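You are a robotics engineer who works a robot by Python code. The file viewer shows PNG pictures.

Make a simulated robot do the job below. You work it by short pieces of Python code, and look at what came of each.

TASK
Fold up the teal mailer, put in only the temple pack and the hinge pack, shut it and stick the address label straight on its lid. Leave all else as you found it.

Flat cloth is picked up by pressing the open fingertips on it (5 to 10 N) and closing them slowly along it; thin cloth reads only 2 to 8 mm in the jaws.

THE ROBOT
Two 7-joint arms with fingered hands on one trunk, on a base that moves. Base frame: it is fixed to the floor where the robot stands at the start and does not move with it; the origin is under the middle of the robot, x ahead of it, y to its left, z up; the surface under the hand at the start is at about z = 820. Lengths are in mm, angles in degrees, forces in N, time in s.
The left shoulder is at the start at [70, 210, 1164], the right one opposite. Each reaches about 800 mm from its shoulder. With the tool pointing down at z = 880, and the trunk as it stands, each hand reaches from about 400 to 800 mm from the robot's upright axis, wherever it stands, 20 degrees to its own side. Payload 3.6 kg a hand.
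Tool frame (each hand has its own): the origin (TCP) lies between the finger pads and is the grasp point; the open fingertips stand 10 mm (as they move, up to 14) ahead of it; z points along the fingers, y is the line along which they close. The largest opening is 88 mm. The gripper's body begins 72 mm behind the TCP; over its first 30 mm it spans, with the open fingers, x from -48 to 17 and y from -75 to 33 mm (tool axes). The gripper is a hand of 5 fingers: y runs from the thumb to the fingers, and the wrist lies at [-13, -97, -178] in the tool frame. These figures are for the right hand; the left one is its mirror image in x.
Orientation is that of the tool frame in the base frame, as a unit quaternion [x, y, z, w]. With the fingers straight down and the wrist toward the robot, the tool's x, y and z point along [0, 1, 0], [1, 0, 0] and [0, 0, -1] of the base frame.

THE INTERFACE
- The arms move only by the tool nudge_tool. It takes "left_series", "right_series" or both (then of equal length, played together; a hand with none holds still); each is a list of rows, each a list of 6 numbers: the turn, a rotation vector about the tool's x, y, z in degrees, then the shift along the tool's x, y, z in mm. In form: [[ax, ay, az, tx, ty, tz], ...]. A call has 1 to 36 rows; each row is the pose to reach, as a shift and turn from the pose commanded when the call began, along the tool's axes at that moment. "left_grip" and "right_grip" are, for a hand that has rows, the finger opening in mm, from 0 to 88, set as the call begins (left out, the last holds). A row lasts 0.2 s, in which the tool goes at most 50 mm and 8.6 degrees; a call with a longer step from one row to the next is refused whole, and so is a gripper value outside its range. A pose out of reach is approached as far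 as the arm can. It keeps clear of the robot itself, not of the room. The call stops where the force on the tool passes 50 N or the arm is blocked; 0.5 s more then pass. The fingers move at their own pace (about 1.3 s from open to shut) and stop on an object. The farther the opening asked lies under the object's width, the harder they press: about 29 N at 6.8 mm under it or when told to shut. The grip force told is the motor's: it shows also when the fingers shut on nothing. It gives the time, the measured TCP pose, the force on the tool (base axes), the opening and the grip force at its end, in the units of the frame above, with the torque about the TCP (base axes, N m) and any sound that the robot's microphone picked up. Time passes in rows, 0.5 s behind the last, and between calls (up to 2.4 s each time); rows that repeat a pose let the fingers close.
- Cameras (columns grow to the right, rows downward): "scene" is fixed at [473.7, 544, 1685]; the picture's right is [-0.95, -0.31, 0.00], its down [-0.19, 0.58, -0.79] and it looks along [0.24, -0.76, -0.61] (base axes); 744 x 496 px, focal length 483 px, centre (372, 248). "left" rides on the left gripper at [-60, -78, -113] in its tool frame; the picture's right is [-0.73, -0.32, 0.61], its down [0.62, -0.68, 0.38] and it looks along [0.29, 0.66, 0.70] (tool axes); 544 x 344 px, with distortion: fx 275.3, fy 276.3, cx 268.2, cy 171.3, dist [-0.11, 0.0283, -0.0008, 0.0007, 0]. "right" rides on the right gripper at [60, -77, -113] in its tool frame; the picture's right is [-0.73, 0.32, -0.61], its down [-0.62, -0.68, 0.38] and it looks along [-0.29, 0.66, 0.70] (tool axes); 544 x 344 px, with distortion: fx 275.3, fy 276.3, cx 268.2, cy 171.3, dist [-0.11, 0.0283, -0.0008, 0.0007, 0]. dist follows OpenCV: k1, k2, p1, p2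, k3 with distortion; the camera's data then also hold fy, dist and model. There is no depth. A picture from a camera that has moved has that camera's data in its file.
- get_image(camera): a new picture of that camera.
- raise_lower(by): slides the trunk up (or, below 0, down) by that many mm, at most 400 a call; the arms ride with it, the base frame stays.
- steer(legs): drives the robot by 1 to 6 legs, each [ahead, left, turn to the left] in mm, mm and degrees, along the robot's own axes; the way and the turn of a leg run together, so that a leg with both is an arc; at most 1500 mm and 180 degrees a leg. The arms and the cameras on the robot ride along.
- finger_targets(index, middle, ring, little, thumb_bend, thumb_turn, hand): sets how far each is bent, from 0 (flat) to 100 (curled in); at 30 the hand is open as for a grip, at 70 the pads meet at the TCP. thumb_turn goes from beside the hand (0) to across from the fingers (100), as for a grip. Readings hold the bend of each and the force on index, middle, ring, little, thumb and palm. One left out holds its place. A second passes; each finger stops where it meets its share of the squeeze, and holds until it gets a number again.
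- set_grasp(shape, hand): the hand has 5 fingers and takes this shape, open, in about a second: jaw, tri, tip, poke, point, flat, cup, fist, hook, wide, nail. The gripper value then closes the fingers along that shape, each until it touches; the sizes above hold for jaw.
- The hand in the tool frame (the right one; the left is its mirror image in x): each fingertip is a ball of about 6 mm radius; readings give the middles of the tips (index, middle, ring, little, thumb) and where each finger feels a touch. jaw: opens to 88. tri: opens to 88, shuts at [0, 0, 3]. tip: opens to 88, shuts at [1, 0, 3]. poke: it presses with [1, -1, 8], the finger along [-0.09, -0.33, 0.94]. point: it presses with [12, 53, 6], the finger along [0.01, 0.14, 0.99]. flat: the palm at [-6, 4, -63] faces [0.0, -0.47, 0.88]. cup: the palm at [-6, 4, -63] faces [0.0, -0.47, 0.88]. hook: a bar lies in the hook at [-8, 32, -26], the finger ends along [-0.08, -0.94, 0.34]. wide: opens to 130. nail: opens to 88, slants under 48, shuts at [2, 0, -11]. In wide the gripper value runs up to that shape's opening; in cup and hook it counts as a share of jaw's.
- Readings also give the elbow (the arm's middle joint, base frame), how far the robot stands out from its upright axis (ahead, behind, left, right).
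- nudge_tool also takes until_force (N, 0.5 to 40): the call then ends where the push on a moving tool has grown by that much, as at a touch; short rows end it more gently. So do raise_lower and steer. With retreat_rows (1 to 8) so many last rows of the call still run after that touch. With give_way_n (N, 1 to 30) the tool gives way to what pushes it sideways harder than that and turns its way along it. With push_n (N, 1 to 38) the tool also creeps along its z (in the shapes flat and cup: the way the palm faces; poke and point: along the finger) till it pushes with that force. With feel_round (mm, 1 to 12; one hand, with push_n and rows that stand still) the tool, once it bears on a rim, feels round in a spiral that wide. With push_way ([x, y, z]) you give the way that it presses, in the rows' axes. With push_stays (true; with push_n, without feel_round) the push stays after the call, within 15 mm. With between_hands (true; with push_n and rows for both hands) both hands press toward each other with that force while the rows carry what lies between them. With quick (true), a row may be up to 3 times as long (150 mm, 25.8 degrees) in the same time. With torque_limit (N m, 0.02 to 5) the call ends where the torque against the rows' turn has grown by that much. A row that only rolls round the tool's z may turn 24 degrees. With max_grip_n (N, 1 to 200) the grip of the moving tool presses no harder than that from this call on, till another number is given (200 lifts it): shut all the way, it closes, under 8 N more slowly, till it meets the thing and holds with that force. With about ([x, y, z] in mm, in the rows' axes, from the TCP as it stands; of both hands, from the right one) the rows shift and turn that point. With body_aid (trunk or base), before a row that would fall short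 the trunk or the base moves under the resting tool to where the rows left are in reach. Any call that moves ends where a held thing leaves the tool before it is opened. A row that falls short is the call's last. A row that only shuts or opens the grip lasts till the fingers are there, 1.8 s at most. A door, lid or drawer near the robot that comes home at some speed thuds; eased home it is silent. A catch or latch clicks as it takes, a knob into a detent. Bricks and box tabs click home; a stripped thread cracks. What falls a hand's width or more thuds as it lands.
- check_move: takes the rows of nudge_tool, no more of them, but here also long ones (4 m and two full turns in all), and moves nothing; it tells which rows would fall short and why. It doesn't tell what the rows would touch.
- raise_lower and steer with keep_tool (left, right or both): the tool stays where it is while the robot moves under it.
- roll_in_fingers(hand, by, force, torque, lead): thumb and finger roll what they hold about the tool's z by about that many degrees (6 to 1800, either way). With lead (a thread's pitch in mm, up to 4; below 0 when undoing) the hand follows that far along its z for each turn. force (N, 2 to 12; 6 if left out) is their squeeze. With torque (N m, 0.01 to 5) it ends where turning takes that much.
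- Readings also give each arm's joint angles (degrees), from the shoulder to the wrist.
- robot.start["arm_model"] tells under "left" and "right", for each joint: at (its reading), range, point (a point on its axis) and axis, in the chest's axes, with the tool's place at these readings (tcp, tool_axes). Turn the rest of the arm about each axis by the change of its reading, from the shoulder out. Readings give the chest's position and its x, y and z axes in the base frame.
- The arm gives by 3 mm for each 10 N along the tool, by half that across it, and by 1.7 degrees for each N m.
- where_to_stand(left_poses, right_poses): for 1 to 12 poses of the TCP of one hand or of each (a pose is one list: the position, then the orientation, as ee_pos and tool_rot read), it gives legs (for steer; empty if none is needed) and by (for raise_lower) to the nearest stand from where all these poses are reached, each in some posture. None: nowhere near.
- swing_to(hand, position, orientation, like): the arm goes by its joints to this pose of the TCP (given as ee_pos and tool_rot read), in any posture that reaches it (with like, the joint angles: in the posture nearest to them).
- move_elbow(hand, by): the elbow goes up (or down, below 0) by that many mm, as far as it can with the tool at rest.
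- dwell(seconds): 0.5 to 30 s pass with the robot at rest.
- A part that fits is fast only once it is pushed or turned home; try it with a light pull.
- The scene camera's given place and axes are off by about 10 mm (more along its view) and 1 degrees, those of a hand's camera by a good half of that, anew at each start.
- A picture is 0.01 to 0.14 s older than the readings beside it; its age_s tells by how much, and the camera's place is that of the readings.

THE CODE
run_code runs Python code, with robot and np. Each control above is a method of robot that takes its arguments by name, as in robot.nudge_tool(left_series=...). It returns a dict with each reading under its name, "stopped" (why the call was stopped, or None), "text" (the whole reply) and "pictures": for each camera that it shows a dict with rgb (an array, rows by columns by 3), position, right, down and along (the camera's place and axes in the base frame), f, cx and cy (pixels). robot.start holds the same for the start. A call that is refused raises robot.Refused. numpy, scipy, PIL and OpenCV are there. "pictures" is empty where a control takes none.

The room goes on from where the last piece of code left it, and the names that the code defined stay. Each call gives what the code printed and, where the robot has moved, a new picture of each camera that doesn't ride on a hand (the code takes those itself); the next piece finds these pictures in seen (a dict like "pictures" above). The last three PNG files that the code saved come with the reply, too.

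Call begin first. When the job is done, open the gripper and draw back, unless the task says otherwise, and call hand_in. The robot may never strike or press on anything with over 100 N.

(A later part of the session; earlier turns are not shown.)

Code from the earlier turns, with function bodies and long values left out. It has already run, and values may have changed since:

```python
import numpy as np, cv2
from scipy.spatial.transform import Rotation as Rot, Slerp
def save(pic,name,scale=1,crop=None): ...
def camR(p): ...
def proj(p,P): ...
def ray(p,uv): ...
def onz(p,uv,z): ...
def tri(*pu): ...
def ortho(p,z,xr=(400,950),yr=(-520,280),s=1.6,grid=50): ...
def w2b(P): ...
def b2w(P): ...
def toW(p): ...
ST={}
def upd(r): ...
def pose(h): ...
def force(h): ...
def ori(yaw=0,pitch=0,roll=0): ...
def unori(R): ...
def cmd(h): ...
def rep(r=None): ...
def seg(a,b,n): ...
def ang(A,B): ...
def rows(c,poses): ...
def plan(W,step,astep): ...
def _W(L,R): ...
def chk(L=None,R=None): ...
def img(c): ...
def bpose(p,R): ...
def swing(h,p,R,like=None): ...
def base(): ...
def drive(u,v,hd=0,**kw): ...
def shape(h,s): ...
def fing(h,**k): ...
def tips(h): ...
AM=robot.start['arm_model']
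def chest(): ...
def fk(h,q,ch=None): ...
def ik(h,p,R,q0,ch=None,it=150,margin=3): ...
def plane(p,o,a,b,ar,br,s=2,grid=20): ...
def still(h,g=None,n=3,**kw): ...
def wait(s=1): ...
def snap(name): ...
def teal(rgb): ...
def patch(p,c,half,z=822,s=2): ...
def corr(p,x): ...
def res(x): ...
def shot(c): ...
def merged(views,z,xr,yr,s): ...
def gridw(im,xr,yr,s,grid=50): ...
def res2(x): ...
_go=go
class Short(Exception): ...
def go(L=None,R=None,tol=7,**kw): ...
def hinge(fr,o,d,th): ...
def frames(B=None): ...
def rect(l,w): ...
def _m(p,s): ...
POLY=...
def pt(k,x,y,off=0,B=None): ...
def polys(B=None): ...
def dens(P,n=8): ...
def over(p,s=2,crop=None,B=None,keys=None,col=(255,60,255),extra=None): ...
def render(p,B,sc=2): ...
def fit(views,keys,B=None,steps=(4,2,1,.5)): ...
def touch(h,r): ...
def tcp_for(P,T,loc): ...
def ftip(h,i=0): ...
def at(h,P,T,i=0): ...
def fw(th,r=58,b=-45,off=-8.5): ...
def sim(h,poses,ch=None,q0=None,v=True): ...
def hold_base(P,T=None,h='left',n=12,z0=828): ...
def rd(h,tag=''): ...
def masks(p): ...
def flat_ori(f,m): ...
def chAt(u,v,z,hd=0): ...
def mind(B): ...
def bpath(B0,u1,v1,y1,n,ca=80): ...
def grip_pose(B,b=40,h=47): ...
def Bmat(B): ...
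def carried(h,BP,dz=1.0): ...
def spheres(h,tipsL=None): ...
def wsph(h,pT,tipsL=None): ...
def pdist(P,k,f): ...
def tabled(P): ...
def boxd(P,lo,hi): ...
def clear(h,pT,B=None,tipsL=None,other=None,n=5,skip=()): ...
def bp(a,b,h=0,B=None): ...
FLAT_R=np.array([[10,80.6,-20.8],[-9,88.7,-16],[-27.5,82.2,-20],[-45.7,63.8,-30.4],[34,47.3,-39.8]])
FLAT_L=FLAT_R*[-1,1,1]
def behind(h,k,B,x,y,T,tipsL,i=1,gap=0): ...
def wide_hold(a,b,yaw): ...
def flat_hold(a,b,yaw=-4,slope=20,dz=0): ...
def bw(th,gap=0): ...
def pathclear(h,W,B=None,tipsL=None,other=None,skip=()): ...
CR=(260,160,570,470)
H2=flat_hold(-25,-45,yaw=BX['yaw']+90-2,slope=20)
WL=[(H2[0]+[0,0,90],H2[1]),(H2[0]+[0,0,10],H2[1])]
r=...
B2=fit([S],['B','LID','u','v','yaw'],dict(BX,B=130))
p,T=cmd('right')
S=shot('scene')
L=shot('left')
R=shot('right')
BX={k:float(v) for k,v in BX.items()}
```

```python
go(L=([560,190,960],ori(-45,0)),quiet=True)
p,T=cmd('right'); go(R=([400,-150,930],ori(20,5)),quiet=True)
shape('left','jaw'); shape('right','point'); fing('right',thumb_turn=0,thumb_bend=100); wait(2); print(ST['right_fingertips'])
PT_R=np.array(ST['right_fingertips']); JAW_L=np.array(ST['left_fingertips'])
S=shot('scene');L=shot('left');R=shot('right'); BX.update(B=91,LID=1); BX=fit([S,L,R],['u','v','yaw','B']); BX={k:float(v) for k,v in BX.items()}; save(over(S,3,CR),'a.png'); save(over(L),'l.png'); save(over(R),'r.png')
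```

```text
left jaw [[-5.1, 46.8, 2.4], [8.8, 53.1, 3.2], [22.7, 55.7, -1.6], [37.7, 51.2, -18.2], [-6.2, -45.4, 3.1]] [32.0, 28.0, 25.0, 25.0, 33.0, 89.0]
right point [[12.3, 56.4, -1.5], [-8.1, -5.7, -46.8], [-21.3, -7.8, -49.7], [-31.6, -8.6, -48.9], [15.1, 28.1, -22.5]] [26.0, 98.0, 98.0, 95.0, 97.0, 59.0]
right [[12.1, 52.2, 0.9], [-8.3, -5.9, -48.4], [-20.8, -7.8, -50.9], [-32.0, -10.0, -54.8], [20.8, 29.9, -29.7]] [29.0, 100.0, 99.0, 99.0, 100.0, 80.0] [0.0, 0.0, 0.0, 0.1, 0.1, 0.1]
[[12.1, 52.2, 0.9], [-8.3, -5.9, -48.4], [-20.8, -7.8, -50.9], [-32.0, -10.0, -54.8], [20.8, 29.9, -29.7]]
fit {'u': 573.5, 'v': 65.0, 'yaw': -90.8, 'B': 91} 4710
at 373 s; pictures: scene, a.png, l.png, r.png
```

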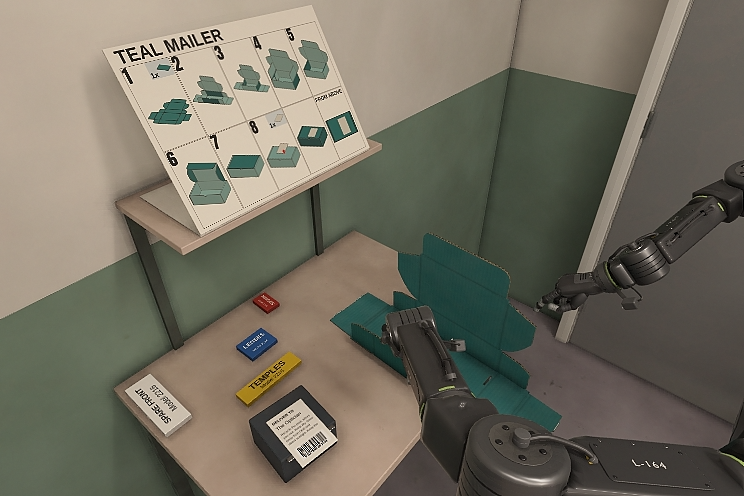

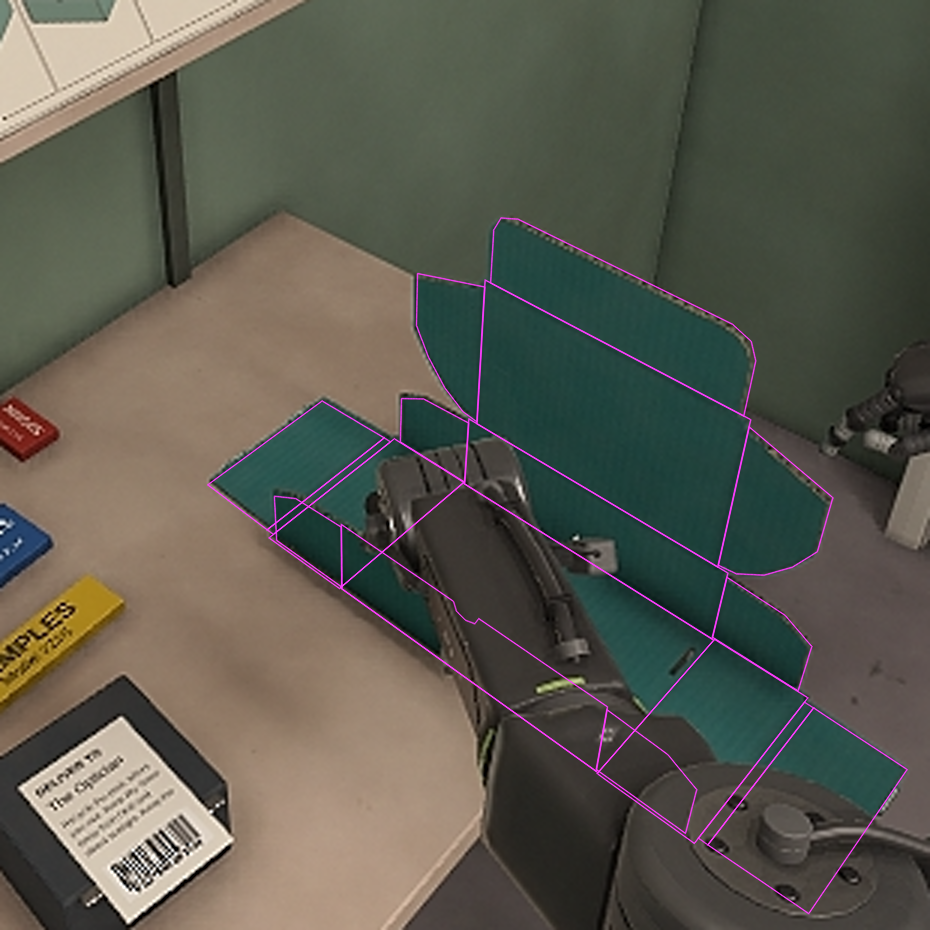

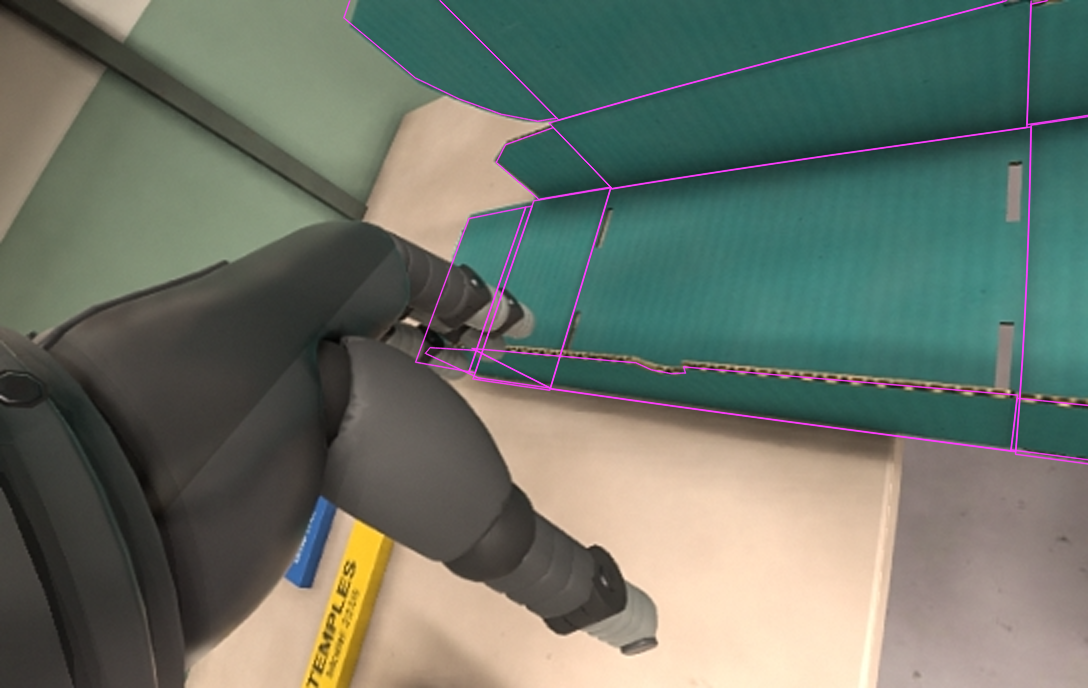

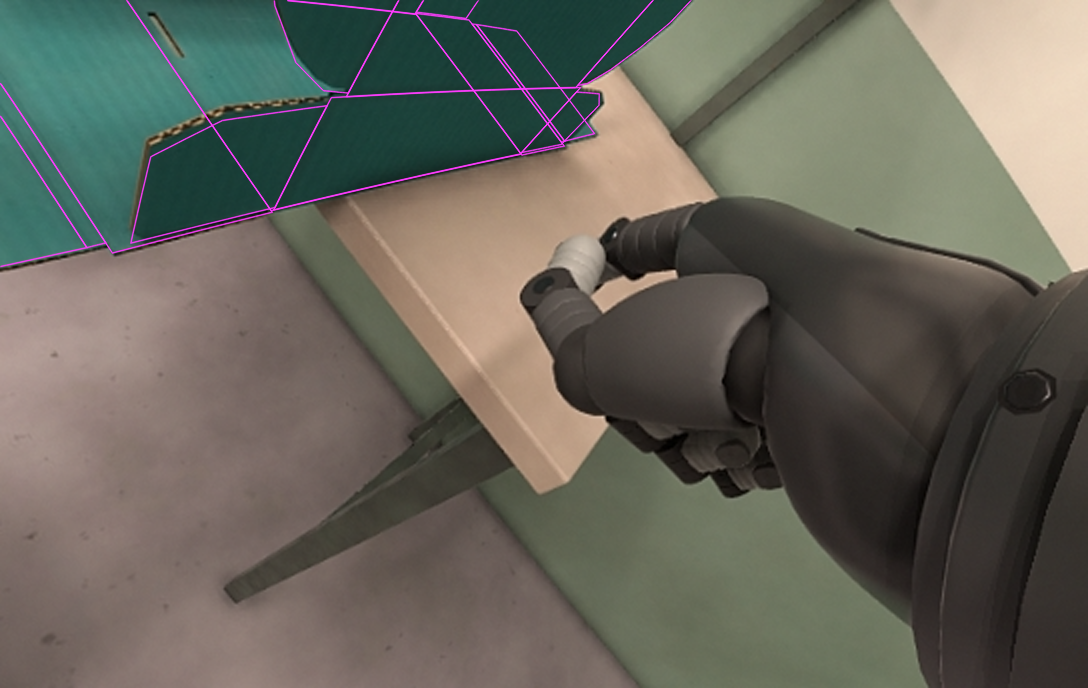

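```python
src=r'''
_A={h:(np.array(AM[h]['point']),np.array(AM[h]['axis'])/np.linalg.norm(AM[h]['axis'],axis=1,keepdims=True),np.array(AM[h]['at']),np.array(AM[h]['tcp']),np.array(AM[h]['tool_axes']).T) for h in AM}
def _rod(a,t):
    x,y,z=a;K=np.array([[0,-z,y],[z,0,-x],[-y,x,0]]);return np.eye(3)+np.sin(t)*K+(1-np.cos(t))*K@K
def fk(h,q,ch=None):
    P,A,at_,tcp,TA=_A[h];Rr=np.eye(3);t=np.zeros(3);pts=np.empty((7,3));axs=np.empty((7,3));d=np.radians(np.array(q)-at_)
    for i in range(7):
        pts[i]=Rr@P[i]+t;axs[i]=Rr@A[i];Q=_rod(A[i],d[i]);t=Rr@(P[i]-Q@P[i])+t;Rr=Rr@Q
    c,C=ch or chest(); return C@(Rr@tcp+t)+c,C@Rr@TA,pts@C.T+c,axs@C.T
RG=np.array(AM['left']['range']); QM=np.array([80,45,-105,90,50,0,30.])
def ik(h,p,R,q0,ch=None,it=40,margin=4):
    ch=ch or chest(); lo=RG[:,0]+margin;hi=RG[:,1]-margin;q=np.clip(np.array(q0,float),lo,hi)
    for k in range(it):
        a,B,pts,ax=fk(h,q,ch);E=R@B.T;w=.5*np.array([E[2,1]-E[1,2],E[0,2]-E[2,0],E[1,0]-E[0,1]]);s=np.linalg.norm(w)
        if s>1e-9:w*=np.arctan2(s,(np.trace(E)-1)/2)/s
        e=np.r_[p-a,w*300];J=np.r_[np.cross(ax,a-pts).T,ax.T*300]
        if np.linalg.norm(e)<.2 and k>5:break
        m=np.minimum(q-lo,hi-q);g=np.where(q-lo<hi-q,1,-1)*np.maximum(0,25-m)*.004
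        W=np.ones(7)
        for _ in range(2):
            Jw=J*W;Pi=Jw.T@np.linalg.inv(Jw@Jw.T+25*np.eye(6));dq=W*(Pi@e+(np.eye(7)-Pi@Jw)@(g*W)*(k<it-8))
            W=np.where(((q<=lo+.01)&(dq<0))|((q>=hi-.01)&(dq>0)),0,W)
        dq=np.degrees(dq);dq*=min(1,15/max(np.abs(dq).max(),1e-9));q=np.clip(q+dq,lo,hi)
    return q,np.linalg.norm(e)
def sim(h,poses,ch=None,q0=None,v=True):
    q=np.array(q0 if q0 is not None else ST[h+'_joint angles'],float); worst=0;Q=[];ch=ch or chest()
    for p,T in poses:
        q,e=ik(h,np.array(p,float),T,q,ch); worst=max(worst,e); Q.append(q)
        if v:
            pts=fk(h,q,ch)[2]; print(np.round(p),q.round(),round(e,1),'elb',pts[3].round(),'wr',pts[5].round())
    return worst,np.array(Q)
def chAt(u,v,z,hd=0): return (np.array([u+2,v,z],float),Rot.from_euler('z',hd,degrees=True).as_matrix())
def score(WL,WR,ch):
    m=1e9
    for h,W in(('left',WL),('right',WR)):
        if not W: continue
        w,Q=sim(h,W,ch,[90,40,-110,100,50,-45,60],v=False); mg=np.minimum(Q-RG[:,0],RG[:,1]-Q); mg[:,3]=np.minimum(Q[:,3]-22,RG[3,1]-Q[:,3])
        m=min(m,mg.min() if w<1 else -w)
        if m<-15: break
    return m
def stands(WL,WR,us,vs,zs,hs,n=6):
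    out=[(round(float(score(WL,WR,chAt(u,v,z,hd))),1),u,v,z,hd) for u in us for v in vs for z in zs for hd in hs]
    out.sort(reverse=True); print(out[:n]); return out
'''
open('lib8.py','w').write(src); exec(src)
_ear=[(0,2),(69,2),(69,55),(46,68),(0,70.5)]
POLY.update(eBL=_m(_ear,-1),eBR=_ear,eFL=_ear,eFR=_m(_ear,-1))
BX['F']=89.5
def ear_pose(k,phi,T,tl,r=53,h=46,gap=0):
    sg=np.sign(POLY[k][2][1]); return (pt(k,r,sg*h,-8.5-gap,dict(BX,**{k:phi}))-T@tl[0],T)
def jaw_hold(a,b,yaw,h='left'): return (bp(a,b,9.3),ori(yaw,1.4))
H3=jaw_hold(3,62,-62)
print('hold',clear('left',H3,None,JAW_L,n=6,skip=('base','table')))
OL=wsph('left',H3,JAW_L)[0]
def eB(phi,gap=0): return ear_pose('eBR',phi,ori(np.interp(phi,[0,45,90,138],[20,10,-8,-16]),np.interp(phi,[0,90,138],[0,0,5])),PT_R,gap=gap)
def eF(phi,gap=0): return ear_pose('eFR',phi,ori(np.interp(phi,[0,45,90,138],[45,40,30,20]),np.interp(phi,[0,90,138],[-20,-12,0])),PT_R,gap=gap)
for phi in (0,30,60,90,115,138):
    print(phi,'B',clear('right',eB(phi),dict(BX,eBR=phi),PT_R,OL,n=6)); print('   F',clear('right',eF(phi),dict(BX,eFR=phi,eBR=92),PT_R,OL,n=6))
SWT=[(np.array([370,70,880.]),ori(5,15)),(np.array([440,70,950.]),ori(0,15)),(np.array([465,70,860.]),ori(0,5))]
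import time;t0=time.time()
o=stands([H3],[eB(0),eB(60),eB(138),eF(0),eF(60),eF(138)]+SWT,(-140,-100,-60),(-20,40,100),(1130,1200,1270),(-25,-12,0)); print(time.time()-t0)
```

```text
hold [(9, 'rT', 'SL'), (17, 'r', 'SL'), (18, 'mT', 'SL'), (18, 'wrist0', 'F'), (19, 'i', 'B'), (19, 'm', 'B')]
0 B [(0, 'i', 'eBR'), (0, 'iT', 'eBR'), (17, 'tT', 'eBR'), (24, 'i', 'FR'), (25, 't', 'eBR'), (33, 'm', 'eBR')]
   F [(0, 'iT', 'eFR'), (2, 'i', 'eFR'), (16, 'tT', 'eFR'), (17, 'm', 'eFR'), (27, 'r', 'eFR'), (27, 't', 'eFR')]
30 B [(0, 'i', 'eBR'), (0, 'iT', 'eBR'), (18, 'm', 'FR'), (20, 'i', 'FR'), (20, 'tT', 'eBR'), (22, 'r', 'FR')]
   F [(-1, 'i', 'eFR'), (0, 'iT', 'eFR'), (19, 'tT', 'eFR'), (21, 'm', 'eFR'), (27, 'wrist22', 'FR'), (30, 't', 'eFR')]
60 B [(-1, 'i', 'eBR'), (0, 'iT', 'eBR'), (7, 'r', 'FR'), (10, 'palm', 'FR'), (11, 'l', 'FR'), (15, 'm', 'FR')]
   F [(-4, 'i', 'eFR'), (0, 'iT', 'eFR'), (6, 'wrist0', 'FR'), (7, 'wrist22', 'FR'), (15, 'palm', 'FR'), (20, 'm', 'eFR')]
90 B [(-1, 'i', 'eBR'), (0, 'iT', 'eBR'), (1, 'l', 'FR'), (4, 'palm', 'FR'), (12, 'r', 'FR'), (25, 'm', 'FR')]
   F [(-6, 'wrist0', 'FR'), (-5, 'i', 'eFR'), (-4, 'wrist22', 'FR'), (0, 'iT', 'eFR'), (4, 'palm', 'FR'), (15, 'r', 'eBR')]
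115 B [(-1, 'i', 'eBR'), (0, 'iT', 'eBR'), (2, 'l', 'FR'), (4, 'palm', 'FR'), (13, 'r', 'FR'), (23, 'lT', 'FR')]
   F [(-7, 'wrist22', 'FR'), (-6, 'wrist0', 'FR'), (-2, 'i', 'eFR'), (0, 'iT', 'eFR'), (4, 'palm', 'FR'), (7, 'r', 'eBR')]
138 B [(-5, 'l', 'FR'), (-2, 'palm', 'FR'), (-1, 'i', 'eBR'), (0, 'iT', 'eBR'), (6, 'r', 'FR'), (10, 'r', 'LID')]
   F [(-1, 'i', 'eFR'), (0, 'iT', 'eFR'), (0, 'wrist22', 'FR'), (5, 'wrist0', 'FR'), (7, 'wrist48', 'FR'), (10, 'r', 'eBR')]
[(9.6, -60, 100, 1270, -25), (8.1, -60, 100, 1130, -25), (7.8, -100, 100, 1130, -25), (7.1, -60, 100, 1200, -25), (6.6, -100, 100, 1200, -25), (5.1, -60, 40, 1130, -12)]
2.258315324783325
at 373 s; pictures: none, as the robot has not moved
```

```python
def eB(phi,gap=0): return ear_pose('eBR',phi,ori(np.interp(phi,[0,45,90,138],[20,5,-14,-22]),np.interp(phi,[0,90,138],[0,5,12])),PT_R,gap=gap)
def eF(phi,gap=0): return ear_pose('eFR',phi,ori(np.interp(phi,[0,45,90,138],[30,25,12,5]),np.interp(phi,[0,45,90,138],[-15,-12,0,5])),PT_R,gap=gap,h=48)
for phi in (0,30,60,90,115,138):
    print(phi,'B',clear('right',eB(phi),dict(BX,eBR=phi),PT_R,OL,n=5)); print('   F',clear('right',eF(phi),dict(BX,eFR=phi,eBR=92),PT_R,OL,n=5))
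WRk=[eB(0),eB(60),eB(138),eF(0),eF(60),eF(138)]+SWT
o=stands([H3],WRk,(-120,-90,-60,-30),(60,100,140,180),(1100,1170,1240),(-40,-30,-20))
u,v,z,hd=o[0][1:]; sim('right',WRk,chAt(u,v,z,hd)); sim('left',[H3],chAt(u,v,z,hd))
```

```text
0 B [(0, 'i', 'eBR'), (0, 'iT', 'eBR'), (17, 'tT', 'eBR'), (24, 'i', 'FR'), (25, 't', 'eBR')]
   F [(0, 'i', 'eFR'), (0, 'iT', 'eFR'), (19, 'tT', 'eFR'), (21, 'm', 'eFR'), (29, 't', 'eFR')]
30 B [(0, 'i', 'eBR'), (0, 'iT', 'eBR'), (20, 'tT', 'eBR'), (21, 'm', 'FR'), (22, 'i', 'FR')]
   F [(-3, 'i', 'eFR'), (0, 'iT', 'eFR'), (21, 'tT', 'eFR'), (22, 'm', 'eFR'), (33, 'r', 'eFR')]
60 B [(0, 'i', 'eBR'), (0, 'iT', 'eBR'), (14, 'r', 'FR'), (17, 'palm', 'FR'), (18, 'l', 'FR')]
   F [(-3, 'i', 'eFR'), (0, 'iT', 'eFR'), (23, 'm', 'eFR'), (24, 'tT', 'eFR'), (32, 'r', 'eFR')]
90 B [(0, 'i', 'eBR'), (0, 'iT', 'eBR'), (11, 'l', 'FR'), (14, 'palm', 'FR'), (18, 'r', 'FR')]
   F [(-1, 'i', 'eFR'), (0, 'iT', 'eFR'), (20, 'i', 'eBR'), (21, 'iT', 'eBR'), (26, 'palm', 'FR')]
115 B [(0, 'i', 'eBR'), (0, 'iT', 'eBR'), (8, 'l', 'FR'), (12, 'palm', 'FR'), (19, 'r', 'FR')]
   F [(0, 'i', 'eFR'), (0, 'iT', 'eFR'), (14, 'r', 'eBR'), (16, 'm', 'eBR'), (18, 'l', 'eBR')]
138 B [(0, 'i', 'eBR'), (0, 'iT', 'eBR'), (3, 'l', 'FR'), (6, 'palm', 'FR'), (13, 'r', 'FR')]
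   F [(0, 'i', 'eFR'), (0, 'iT', 'eFR'), (11, 'r', 'eBR'), (12, 'l', 'eBR'), (14, 'm', 'eBR')]
[(13.4, -120, 180, 1100, -30), (10.0, -90, 140, 1240, -30), (9.6, -90, 180, 1100, -30), (9.1, -90, 180, 1170, -30), (9.0, -30, 180, 1240, -40), (9.0, -60, 180, 1100, -40)]
[359. -44. 869.] [ 101.   20. -114.   96.   76.  -36.   36.] 0.0 elb [  50. -252. 1146.] wr [ 272.  -89. 1046.]
[371.  24. 865.] [  99.    8. -111.   98.   53.  -54.   80.] 0.0 elb [  93. -200. 1138.] wr [ 264.   14. 1037.]
[439.  42. 857.] [  95.   -8. -113.   79.   46.  -66.   99.] 0.0 elb [ 130. -124. 1115.] wr [ 312.   80. 1011.]
[369. 115. 884.] [  98.   -8. -104.   74.   93.  -57.   24.] 0.1 elb [ 129. -121. 1136.] wr [ 334.   80. 1081.]
[381.  71. 878.] [  99.   -0. -107.   82.   84.  -50.   37.] 0.0 elb [ 113. -162. 1140.] wr [ 318.   34. 1068.]
[441.  83. 866.] [  96.   -7. -111.   75.   62.  -46.   66.] 0.0 elb [ 127. -130. 1124.] wr [ 331.   60. 1035.]
[370.  70. 880.] [ 100.    5. -113.  105.   35.  -54.   93.] 0.0 elb [  99. -189. 1141.] wr [ 232.   45. 1027.]
[440.  70. 950.] [ 106.   -2. -108.   87.   53.  -51.   81.] 0.0 elb [ 111. -151. 1175.] wr [ 300.   57. 1097.]
[465.  70. 860.] [  94.  -10. -111.   67.   64.  -46.   66.] 0.0 elb [ 132. -115. 1114.] wr [ 353.   57. 1029.]
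[635.  61. 831.] [  84.   29. -103.   35.  124.  -44.  -39.] 0.0 elb [ 350.  298. 1067.] wr [ 599.  156. 1006.]
at 373 s; pictures: none, as the robot has not moved
```

```python
print(score([H3],WRk,chAt(-90,140,1170,-25)))
go(L=([540,200,960],ori(-55,0)),R=([380,-140,930],ori(15,0)),quiet=True)
drive(-90,140,-25,keep_tool='both')
S=shot('scene');L=shot('left');R=shot('right'); BX=fit([S,L,R],['u','v','yaw']); BX={k:float(v) for k,v in BX.items()}
H3=jaw_hold(3,62,-62); WL=[(H3[0]+[0,10,110],H3[1]),(H3[0]+[0,0,10],H3[1])]
pathclear('left',WL); chk(L=WL+[H3]); chk(R=[eB(0,20)]+[eB(p) for p in(30,60,90,138)])
print(ST['chest position'])
```

```text
5.38809384486207
L p[537.9, 209.8, 958.2] o[-54.7, 0.1, -0.0] F[0.3, -0.4, 0.5] w82.5 ff[0.0, 0.0, 0.0, 0.0, 0.0, 0.0] j[101, 69, -116, 98, 94, -37, -3]
R p[383.5, -133.4, 930.9] o[15.6, -0.2, -0.0] F[-0.4, 1.1, -0.1] w23.9 ff[0.0, 0.0, 0.1, 0.1, 0.0, 0.0] j[94, 34, -113, 101, 64, -38, 41]
base (array([-92.1, 139.1]), -24.799999999999997)
fit {'u': 573.5, 'v': 65.5, 'yaw': -90.8} 4547
path left ((11, 'iT', 'base'), [635.0, 62.0, 841.0])
every row is in reach
left fingertips at the last pose, as now bent (base frame): [[603.0, -252.0, 831.0], [618.0, -253.0, 831.0], [632.0, -253.0, 834.0], [644.0, -250.0, 851.0], [602.0, -154.0, 830.0]]
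every row is in reach
right fingertips at the last pose, as now bent (base frame): [[461.0, -168.0, 868.0], [401.0, -134.0, 903.0], [389.0, -141.0, 905.0], [380.0, -147.0, 909.0], [448.0, -142.0, 893.0]]
[-21.3, 162.7, 1200.6]
at 378 s; pictures: scene
```

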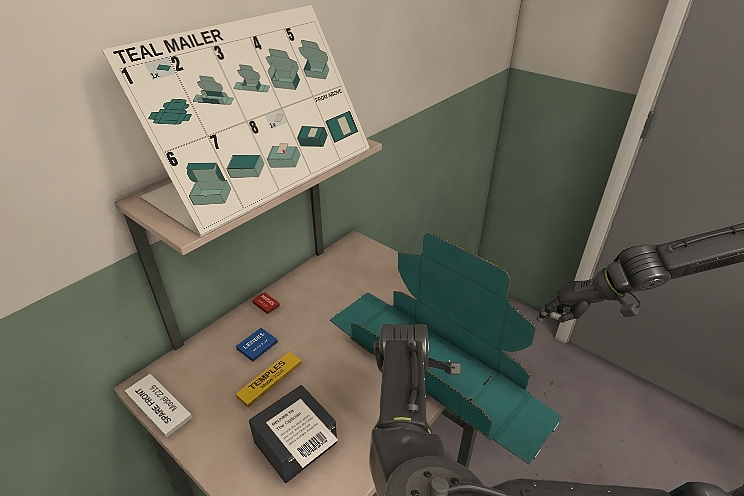

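```python
def press(h,H,n=20,up=10):
    K=h[0].upper()
    go(**{K:(H[0]+[0,0,up],H[1])},hold=1,step=20,quiet=True)
    r=_go(**{K:(H[0]-[0,0,10],H[1])},step=2,until_force=3,quiet=True)
    r=still(h,n=7,push_n=n,push_stays=True); rep(r)
def refit(keys,cams=('scene','left','right'),show=True,**kw):
    global BX,S,L,R
    BX.update(kw); V={c:shot(c) for c in cams}; S=V.get('scene',S);L=V.get('left',L);R=V.get('right',R)
    if keys: BX=fit(list(V.values()),keys); BX={k:float(v) for k,v in BX.items()}
    if show:
        if 'scene' in V: save(over(S,3,CR),'a.png')
        if 'left' in V: save(over(L),'l.png')
        if 'right' in V: save(over(R),'r.png')
go(L=WL[0],lg=88,quiet=True); press('left',H3,20)
PT_R=np.array(ST['right_fingertips']); print(PT_R)
go(R=[eB(0,40),eB(0,8)],step=15,quiet=True)
for seq in ((0,15,30),(45,60),(75,90),(105,120),(130,138)):
    go(R=[eB(p) for p in seq],step=6,astep=4,quiet=True); rd('right',seq[-1])
S=shot('scene'); save(over(S,3,CR,dict(BX,eBR=138)),'s.png')
go(R=[eB(p) for p in (120,100,80,65)],step=8,astep=4,quiet=True)
refit([],('scene','right'),eBR=92)
```

```text
STOP: stopped in row 8 (left hand): the force on the tool changed by as much as was asked; the commanded pose now lies on the row's line, as far along as the tool got
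L p[637.7, 60.2, 830.6] o[-61.6, 1.6, -0.2] F[-0.6, 0.9, 2.0] w82.5 ff[0.1, 1.2, 0.0, 0.1, 0.7, 0.0] j[71, 24, -92, 32, 118, -38, -46]
R p[382.6, -133.6, 930.4] o[15.6, -0.2, -0.0] F[0.9, 0.4, 0.1] w23.9 ff[0.0, 0.1, 0.0, 0.1, 0.0, 0.0] j[94, 34, -113, 101, 64, -37, 41]
L p[637.4, 59.9, 829.6] o[-61.4, 2.1, 0.4] F[-2.3, 2.6, 22.1] w86.4 ff[0.1, 13.4, 0.1, 0.1, 7.4, 0.0] j[70, 22, -90, 28, 118, -39, -49]
R p[380.8, -133.8, 931.4] o[15.6, -0.1, 0.1] F[0.4, -0.6, -0.2] w23.9 ff[0.0, 0.1, 0.1, 0.1, 0.0, 0.0] j[94, 34, -113, 100, 64, -37, 41]
[[ 12.1  52.2   0.9]
 [ -8.3  -5.9 -48.4]
 [-20.8  -7.8 -50.9]
 [-32.  -10.  -54.8]
 [ 20.8  29.9 -29.7]]
30 F [-1.  -1.4 -0.5] ff [1.2, 0.0, 0.0, 0.0, 0.1, 0.1] | other [-3.2  2.4 20.5]
60 F [-1.1 -0.6  0.3] ff [1.5, 0.0, 0.1, 0.0, 0.0, 0.1] | other [-2.4  2.2 20.3]
90 F [-1.   0.2 -0.4] ff [1.4, 0.0, 0.0, 0.0, 0.0, 0.0] | other [-2.1  1.6 19.8]
120 F [-0.7 -0.6 -0.4] ff [0.9, 0.0, 0.0, 0.1, 0.0, 0.0] | other [-2.   2.5 20.3]
138 F [-0.8  0.1 -0.9] ff [0.9, 0.0, 0.0, 0.1, 0.1, 0.0] | other [-2.3  2.2 19.7]
at 405 s; pictures: scene, s.png, a.png, r.png
```

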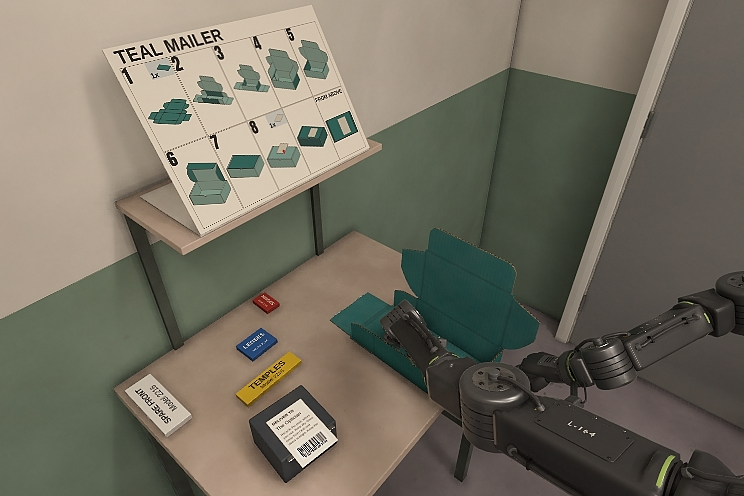

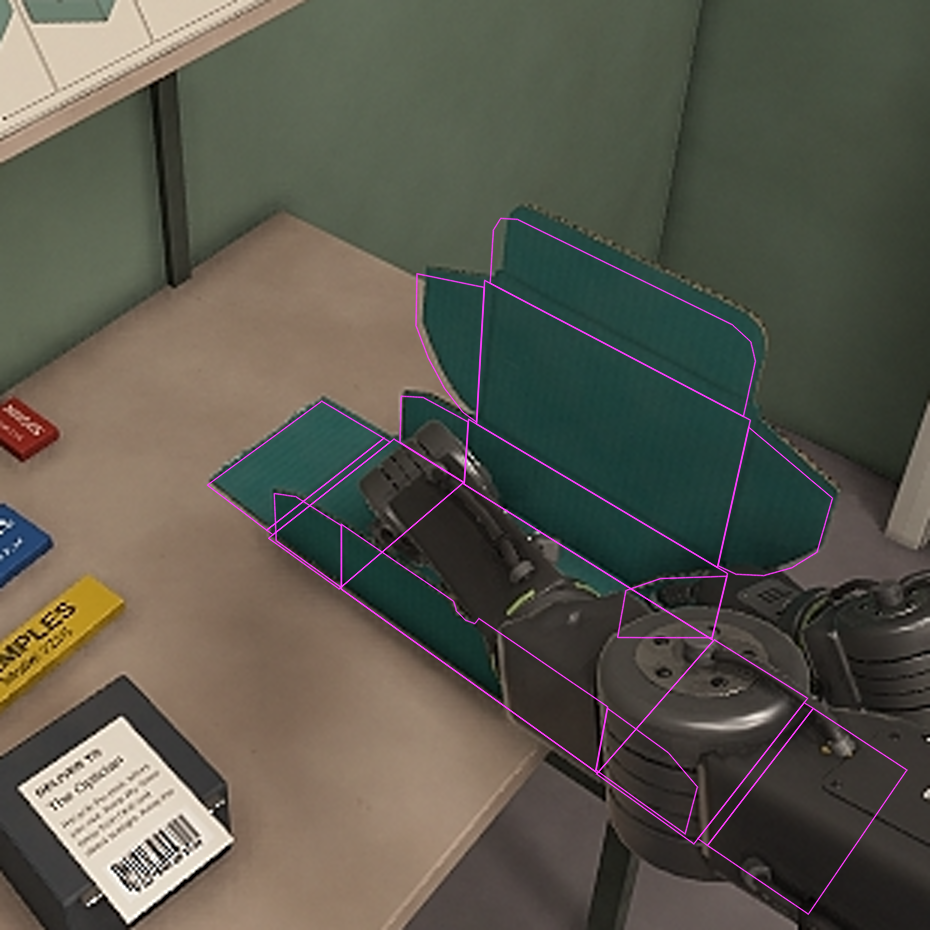

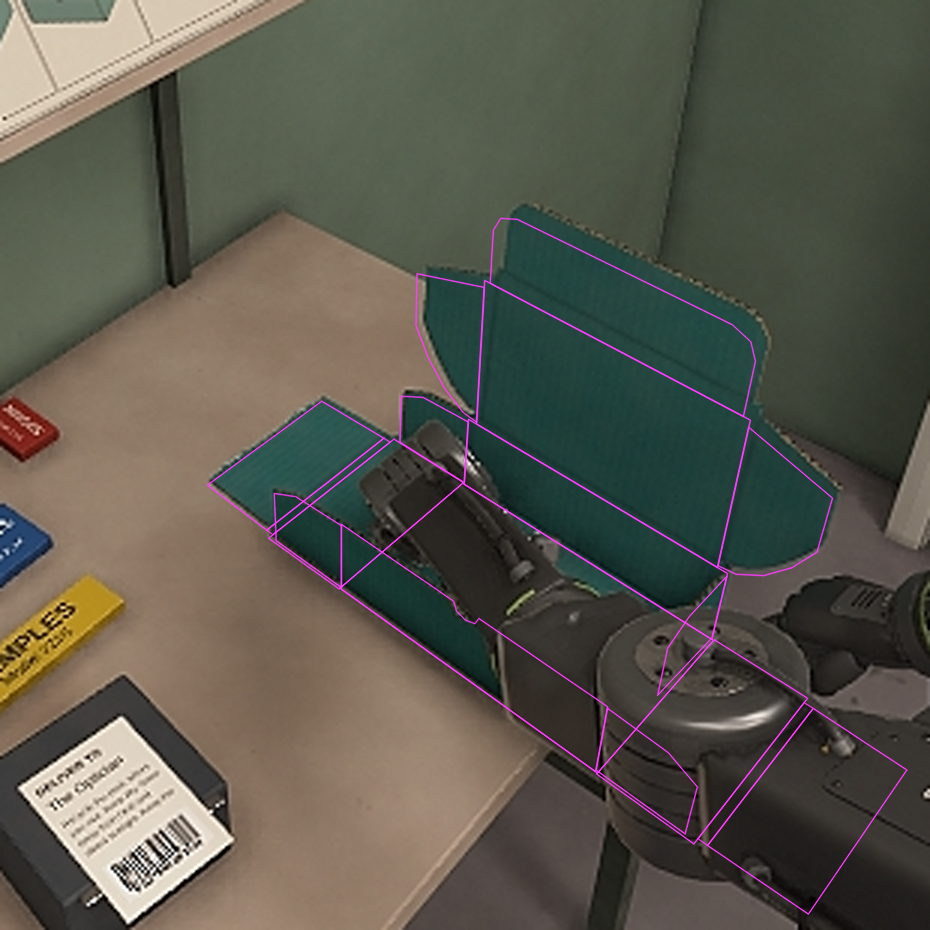

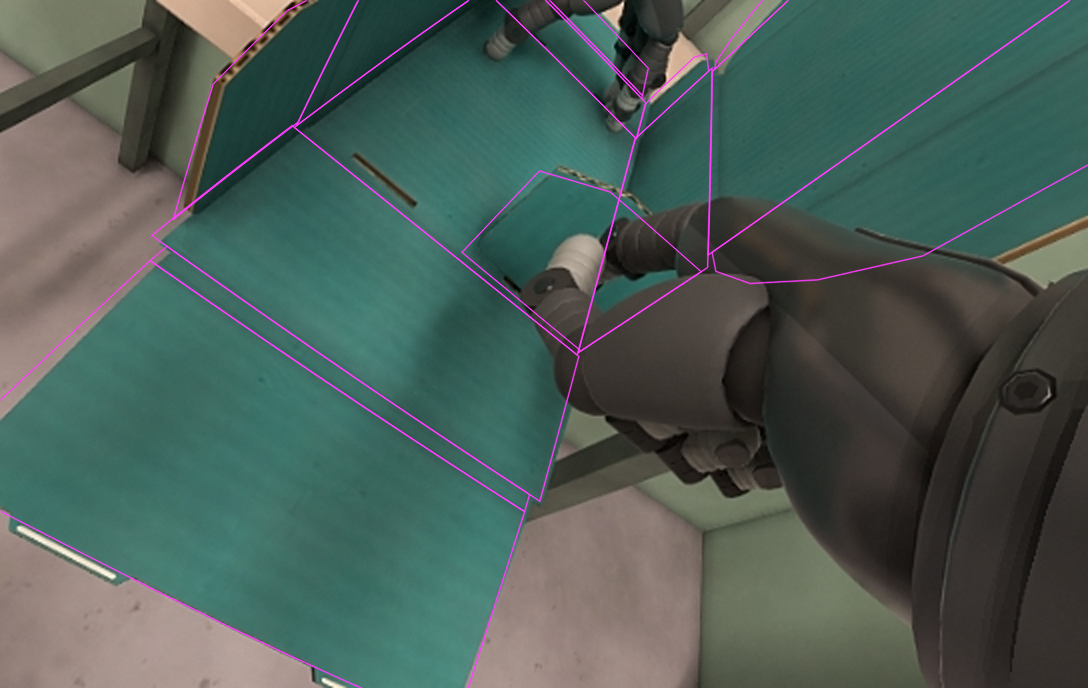

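```python
BX=fit([S,R],['B','v'],dict(BX,B=88)); BX={k:float(v) for k,v in BX.items()}; BX['eBR']=93
p,T=cmd('right'); e0=eF(0,10)
WR=[(p+[-30,15,45],T),(e0[0]+[-10,0,50],e0[1]),e0]
pathclear('right',WR,other=wsph('left',pose('left'))[0]); chk(R=WR+[eF(p) for p in(30,60,90,138)])
go(R=WR,step=20,quiet=True); print(tips('right')[0])
for seq in ((0,15,30),(45,60),(75,90),(105,120),(130,138)):
    go(R=[eF(p) for p in seq],step=6,astep=4,quiet=True); rd('right',seq[-1])
R=shot('right'); save(over(R,B=dict(BX,eFR=138)),'s.png')
go(R=[eF(p) for p in (120,100,80,65)],step=8,astep=4,quiet=True)
p,T=cmd('right'); go(R=(p+[-25,-30,30],ori(10,5)))
refit([],('scene','right'),eFR=92)
```

```text
fit {'B': 88, 'v': 63.5} 3727
path right ((11, 'i', 'eFR'), [367.0, 124.0, 892.0])
every row is in reach
right fingertips at the last pose, as now bent (base frame): [[488.0, -111.0, 871.0], [423.0, -110.0, 914.0], [417.0, -121.0, 917.0], [412.0, -131.0, 921.0], [468.0, -94.0, 900.0]]
[403.8 159.9 870.7]
30 F [-0.6  1.3 -0.1] ff [1.3, 0.0, 0.0, 0.0, 0.1, 0.0] | other [-2.4  0.  21.9]
60 F [-0.8  1.4  0.7] ff [2.1, 0.1, 0.0, 0.0, 0.0, 0.0] | other [-0.9  0.4 20.3]
90 F [-0.7  0.7  0.4] ff [1.0, 0.1, 0.0, 0.1, 0.1, 0.0] | other [-1.1  0.7 20.8]
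120 F [-0.8  0.2  0.2] ff [0.9, 0.0, 0.1, 0.1, 0.0, 0.0] | other [-0.7  0.4 19.5]
138 F [-0.2 -0.5  0.3] ff [1.2, 0.0, 0.1, 0.1, 0.0, 0.1] | other [-0.4  0.6 21. ]
L p[638.4, 59.9, 830.5] o[-61.5, 1.8, 0.3] F[-0.6, 1.1, 19.6] w79.1 ff[0.0, 11.2, 0.1, 0.1, 9.5, 0.0] j[70, 22, -90, 28, 119, -39, -49]
R p[360.1, 36.3, 907.2] o[10.0, 4.9, -0.1] F[-0.0, 0.3, 0.4] w24.2 ff[0.1, 0.1, 0.1, 0.0, 0.0, 0.1] j[71, 17, -94, 108, 31, -66, 67]
at 425 s; pictures: scene, s.png, a.png, r.png
```

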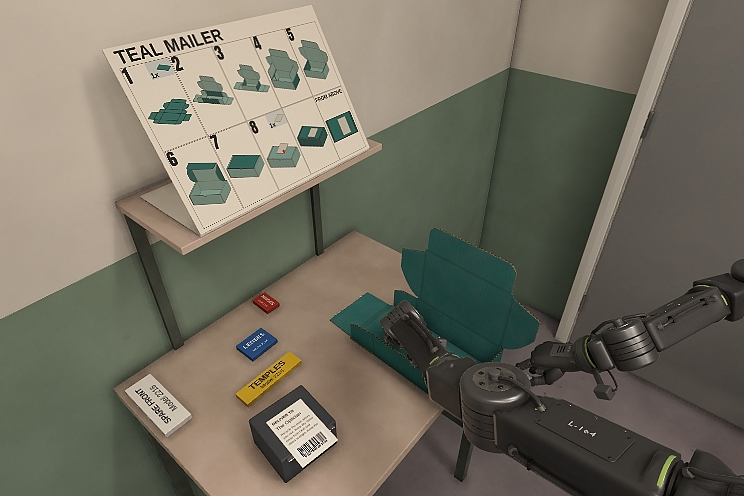

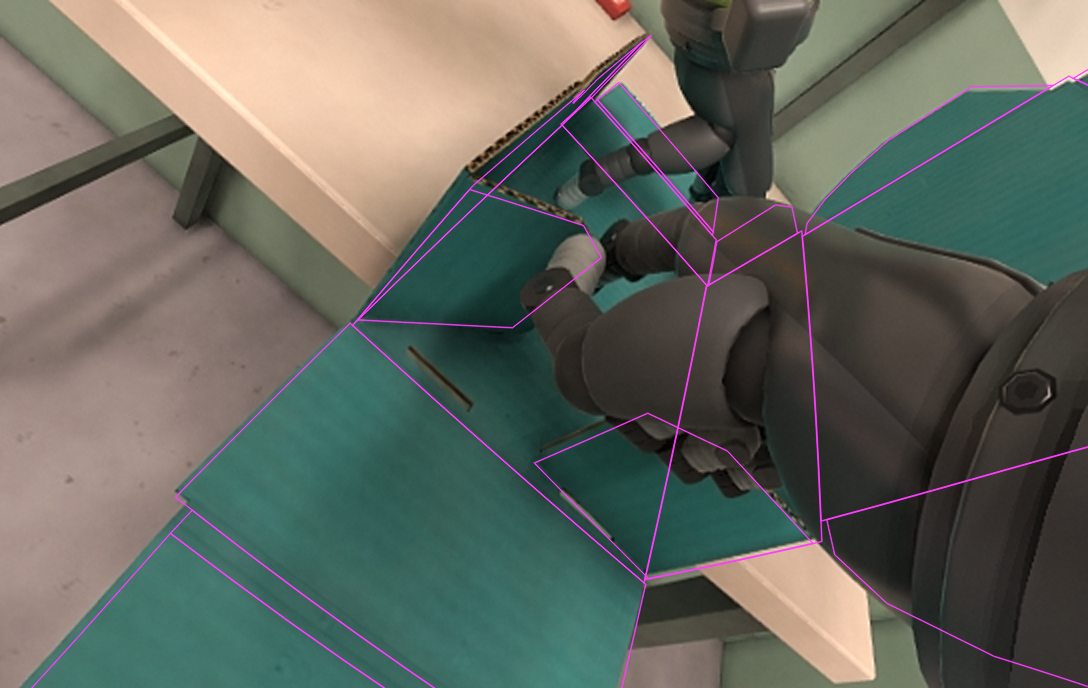

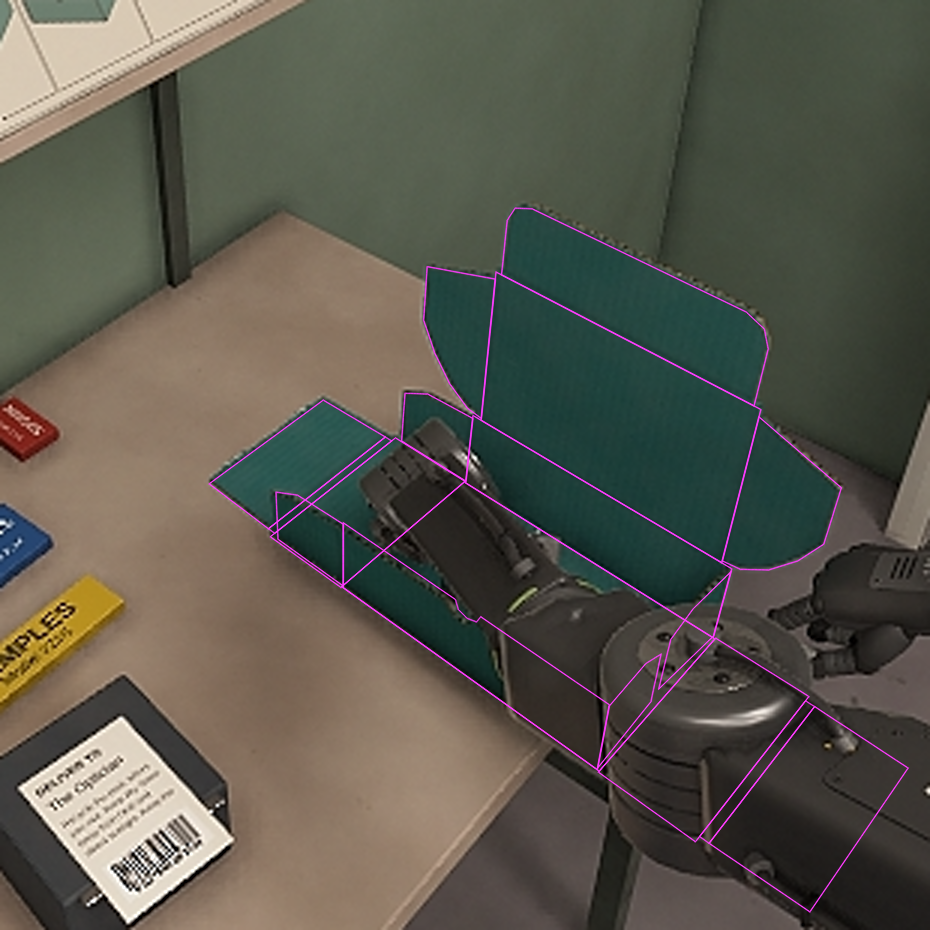

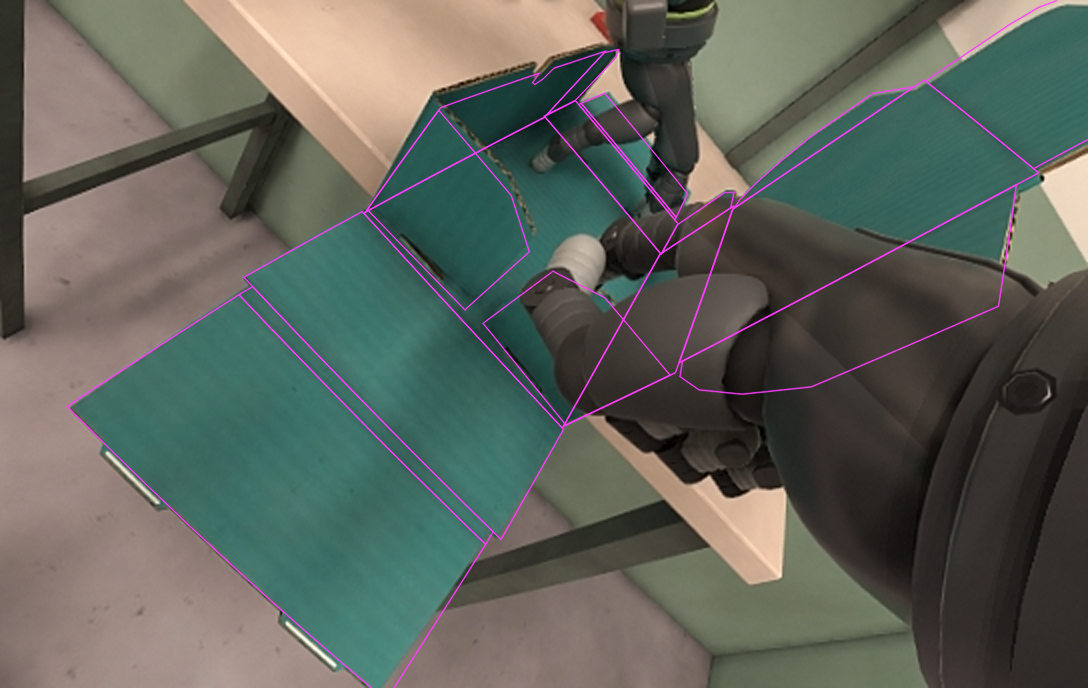

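```python
BX.update(eFR=98,eBR=98)
def jawtips(h,w):
    y=w/2+6; t=np.array([[5,y,2.5],[-9,y,3],[-23,y,0],[-36,min(y+2,48),-10-6*w/88],[0,-y,2-w/88]]); return t*([-1,1,1] if h=='left' else 1)
def sB(k,th=90,psi=0): return dict(BX,**{'S'+k:th,'S2'+k:psi/2,'S3'+k:psi/2})
def side_lift(k,th,gap=0):
    B=sB(k,th); yb=np.degrees(np.arctan2(*(-frames(sB(k,0))['S'+k][1])[1::-1]))
    T=ori(yb+np.interp(th,[0,45,90],[50,45,35]),np.interp(th,[0,45,90],[44,35,22]))
    sg=np.sign(frames(B)['S'+k][2]@np.array([0,1,0.]))
    return behind('right','S'+k,B,62,-sg*10,T,FLAT_R,1,gap)
def roll(k,psi,th=90,h='right',r=None,a=0,pit=None,gap=0,wmax=62):
    B=sB(k,th,psi); f=frames(B); fw_=-frames(sB(k,0))['S'+k][1]; yb=np.degrees(np.arctan2(fw_[1],fw_[0]))
    r=np.interp(psi,[0,90,150,180],[52,52,50,42]) if r is None else r
    pit=np.interp(psi,[0,60,90,140,180],[25,18,15,14,8]) if pit is None else pit
    T=ori(yb,pit); P=pt('S3'+k,r,a,-8.5-gap,B); O=f['S'+k][0]
    w=np.clip(((P-O)@fw_+8.5)/np.cos(np.radians(pit))-12,0,wmax) if psi>90 else wmax
    return (P-T@jawtips(h,w)[1],T),w
H4=jaw_hold(3,84,-74); OL=wsph('left',H4,JAW_L)[0]
print('hold',clear('left',H4,None,JAW_L,n=6,skip=('base','table')))
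for th in (0,20,45,70,90): print(th,clear('right',side_lift('R',th),sB('R',th),FLAT_R,OL,n=6))
for psi in (0,30,60,75,90,110,130,150,165,180):
    q,w=roll('R',psi); print(psi,q[0].round(),round(w),clear('right',q,sB('R',90,psi),jawtips('right',w),OL,n=8), clear('left',H4,sB('R',90,psi),JAW_L,n=1,skip=('base','table','SL','B','F')))
WRk=[side_lift('R',t) for t in(0,45,90)]+[roll('R',0,50,gap=15)[0]]+[roll('R',p)[0] for p in(0,90,180)]
o=stands([H4],WRk,(-90,-60,-30,0),(60,100,140,180),(1100,1170,1240),(-40,-30,-20))
```

```text
hold [(5, 'rT', 'SL'), (7, 'mT', 'SL'), (15, 'm', 'B'), (15, 'm', 'SL'), (15, 'r', 'SL'), (16, 'm', 'eBL')]
0 [(-3, 'i', 'S3R'), (-1, 'm', 'S2R'), (-1, 'm', 'SR'), (-1, 'r', 'SR'), (0, 'l', 'SR'), (0, 'm', 'S3R')]
20 [(0, 'r', 'SR'), (0, 'rT', 'SR'), (1, 'l', 'SR'), (2, 'l', 'S2R'), (2, 'mT', 'SR'), (3, 'm', 'SR')]
45 [(0, 'rT', 'SR'), (3, 'lT', 'SR'), (3, 'r', 'SR'), (4, 'l', 'SR'), (5, 'mT', 'SR'), (6, 'l', 'S2R')]
70 [(0, 'rT', 'SR'), (4, 'lT', 'SR'), (5, 'r', 'SR'), (6, 'mT', 'SR'), (8, 'l', 'SR'), (8, 'r', 'S2R')]
90 [(0, 'rT', 'SR'), (4, 'mT', 'SR'), (7, 'lT', 'SR'), (7, 'r', 'SR'), (7, 'rT', 'S2R'), (8, 'rT', 'eBR')]
0 [413.  75. 943.] 62 [(-3, 'm', 'S3R'), (0, 'i', 'S3R'), (0, 'iT', 'S3R'), (0, 'mT', 'S3R'), (0, 'r', 'S3R'), (1, 'rT', 'S3R'), (5, 'lT', 'S3R'), (8, 'l', 'S3R')] [(16, 'm', 'eBL')]
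30 [442.  74. 942.] 62 [(0, 'iT', 'S3R'), (0, 'mT', 'S3R'), (2, 'rT', 'S3R'), (3, 'm', 'S3R'), (5, 'i', 'S3R'), (6, 'r', 'S3R'), (12, 'lT', 'S3R'), (17, 'l', 'S3R')] [(16, 'm', 'eBL')]
60 [465.  74. 927.] 62 [(0, 'iT', 'S3R'), (0, 'mT', 'S3R'), (3, 'rT', 'S3R'), (8, 'm', 'S3R'), (9, 'i', 'S3R'), (11, 'r', 'S3R'), (16, 'lT', 'S3R'), (24, 'l', 'S3R')] [(16, 'm', 'eBL')]
75 [473.  74. 916.] 62 [(0, 'iT', 'S3R'), (0, 'mT', 'S3R'), (3, 'rT', 'S3R'), (9, 'm', 'S3R'), (10, 'i', 'S3R'), (12, 'r', 'S3R'), (12, 'tT', 'S2R'), (12, 'tT', 'SR')] [(16, 'm', 'eBL')]
90 [477.  74. 903.] 62 [(0, 'iT', 'S3R'), (0, 'mT', 'S3R'), (3, 'rT', 'S3R'), (6, 'tT', 'SR'), (8, 'tT', 'S2R'), (11, 'i', 'S3R'), (11, 'm', 'S3R'), (13, 'r', 'S3R')] [(16, 'm', 'eBL')]
110 [480.  74. 885.] 56 [(0, 'iT', 'S3R'), (0, 'mT', 'S3R'), (0, 'tT', 'SR'), (2, 'rT', 'S3R'), (8, 't', 'SR'), (11, 'i', 'S3R'), (11, 'tT', 'eFR'), (12, 'm', 'S3R')] [(16, 'm', 'eBL')]
130 [477.  74. 869.] 49 [(0, 'iT', 'S3R'), (0, 'mT', 'S3R'), (0, 'tT', 'SR'), (2, 'rT', 'S3R'), (8, 't', 'SR'), (10, 'i', 'S3R'), (11, 'lT', 'S3R'), (11, 'tT', 'eFR')] [(16, 'm', 'eBL')]
150 [471.  74. 857.] 37 [(0, 'iT', 'S3R'), (0, 'mT', 'S3R'), (0, 'tT', 'SR'), (1, 'rT', 'S3R'), (7, 'lT', 'S3R'), (9, 'i', 'S3R'), (9, 't', 'SR'), (10, 'r', 'S3R')] [(16, 'm', 'eBL')]
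165 [465.  74. 855.] 24 [(0, 'iT', 'S3R'), (0, 'mT', 'S3R'), (0, 'rT', 'S3R'), (0, 'tT', 'SR'), (3, 'lT', 'S3R'), (8, 'i', 'S3R'), (9, 'r', 'S3R'), (9, 't', 'SR')] [(16, 'm', 'eBL')]
180 [460.  74. 856.] 12 [(-1, 'iT', 'eFR'), (-1, 'rT', 'eBR'), (0, 'iT', 'S3R'), (0, 'lT', 'S3R'), (0, 'mT', 'S3R'), (0, 'rT', 'S3R'), (0, 'tT', 'SR'), (1, 'lT', 'eBR')] [(16, 'm', 'eBL')]
[(9.8, -60, 180, 1240, -40), (7.9, -30, 180, 1240, -40), (7.8, -30, 60, 1240, -20), (6.4, 0, 100, 1240, -20), (6.3, 0, 60, 1240, -20), (6.3, -90, 180, 1170, -40)]
at 425 s; pictures: none, as the robot has not moved
```

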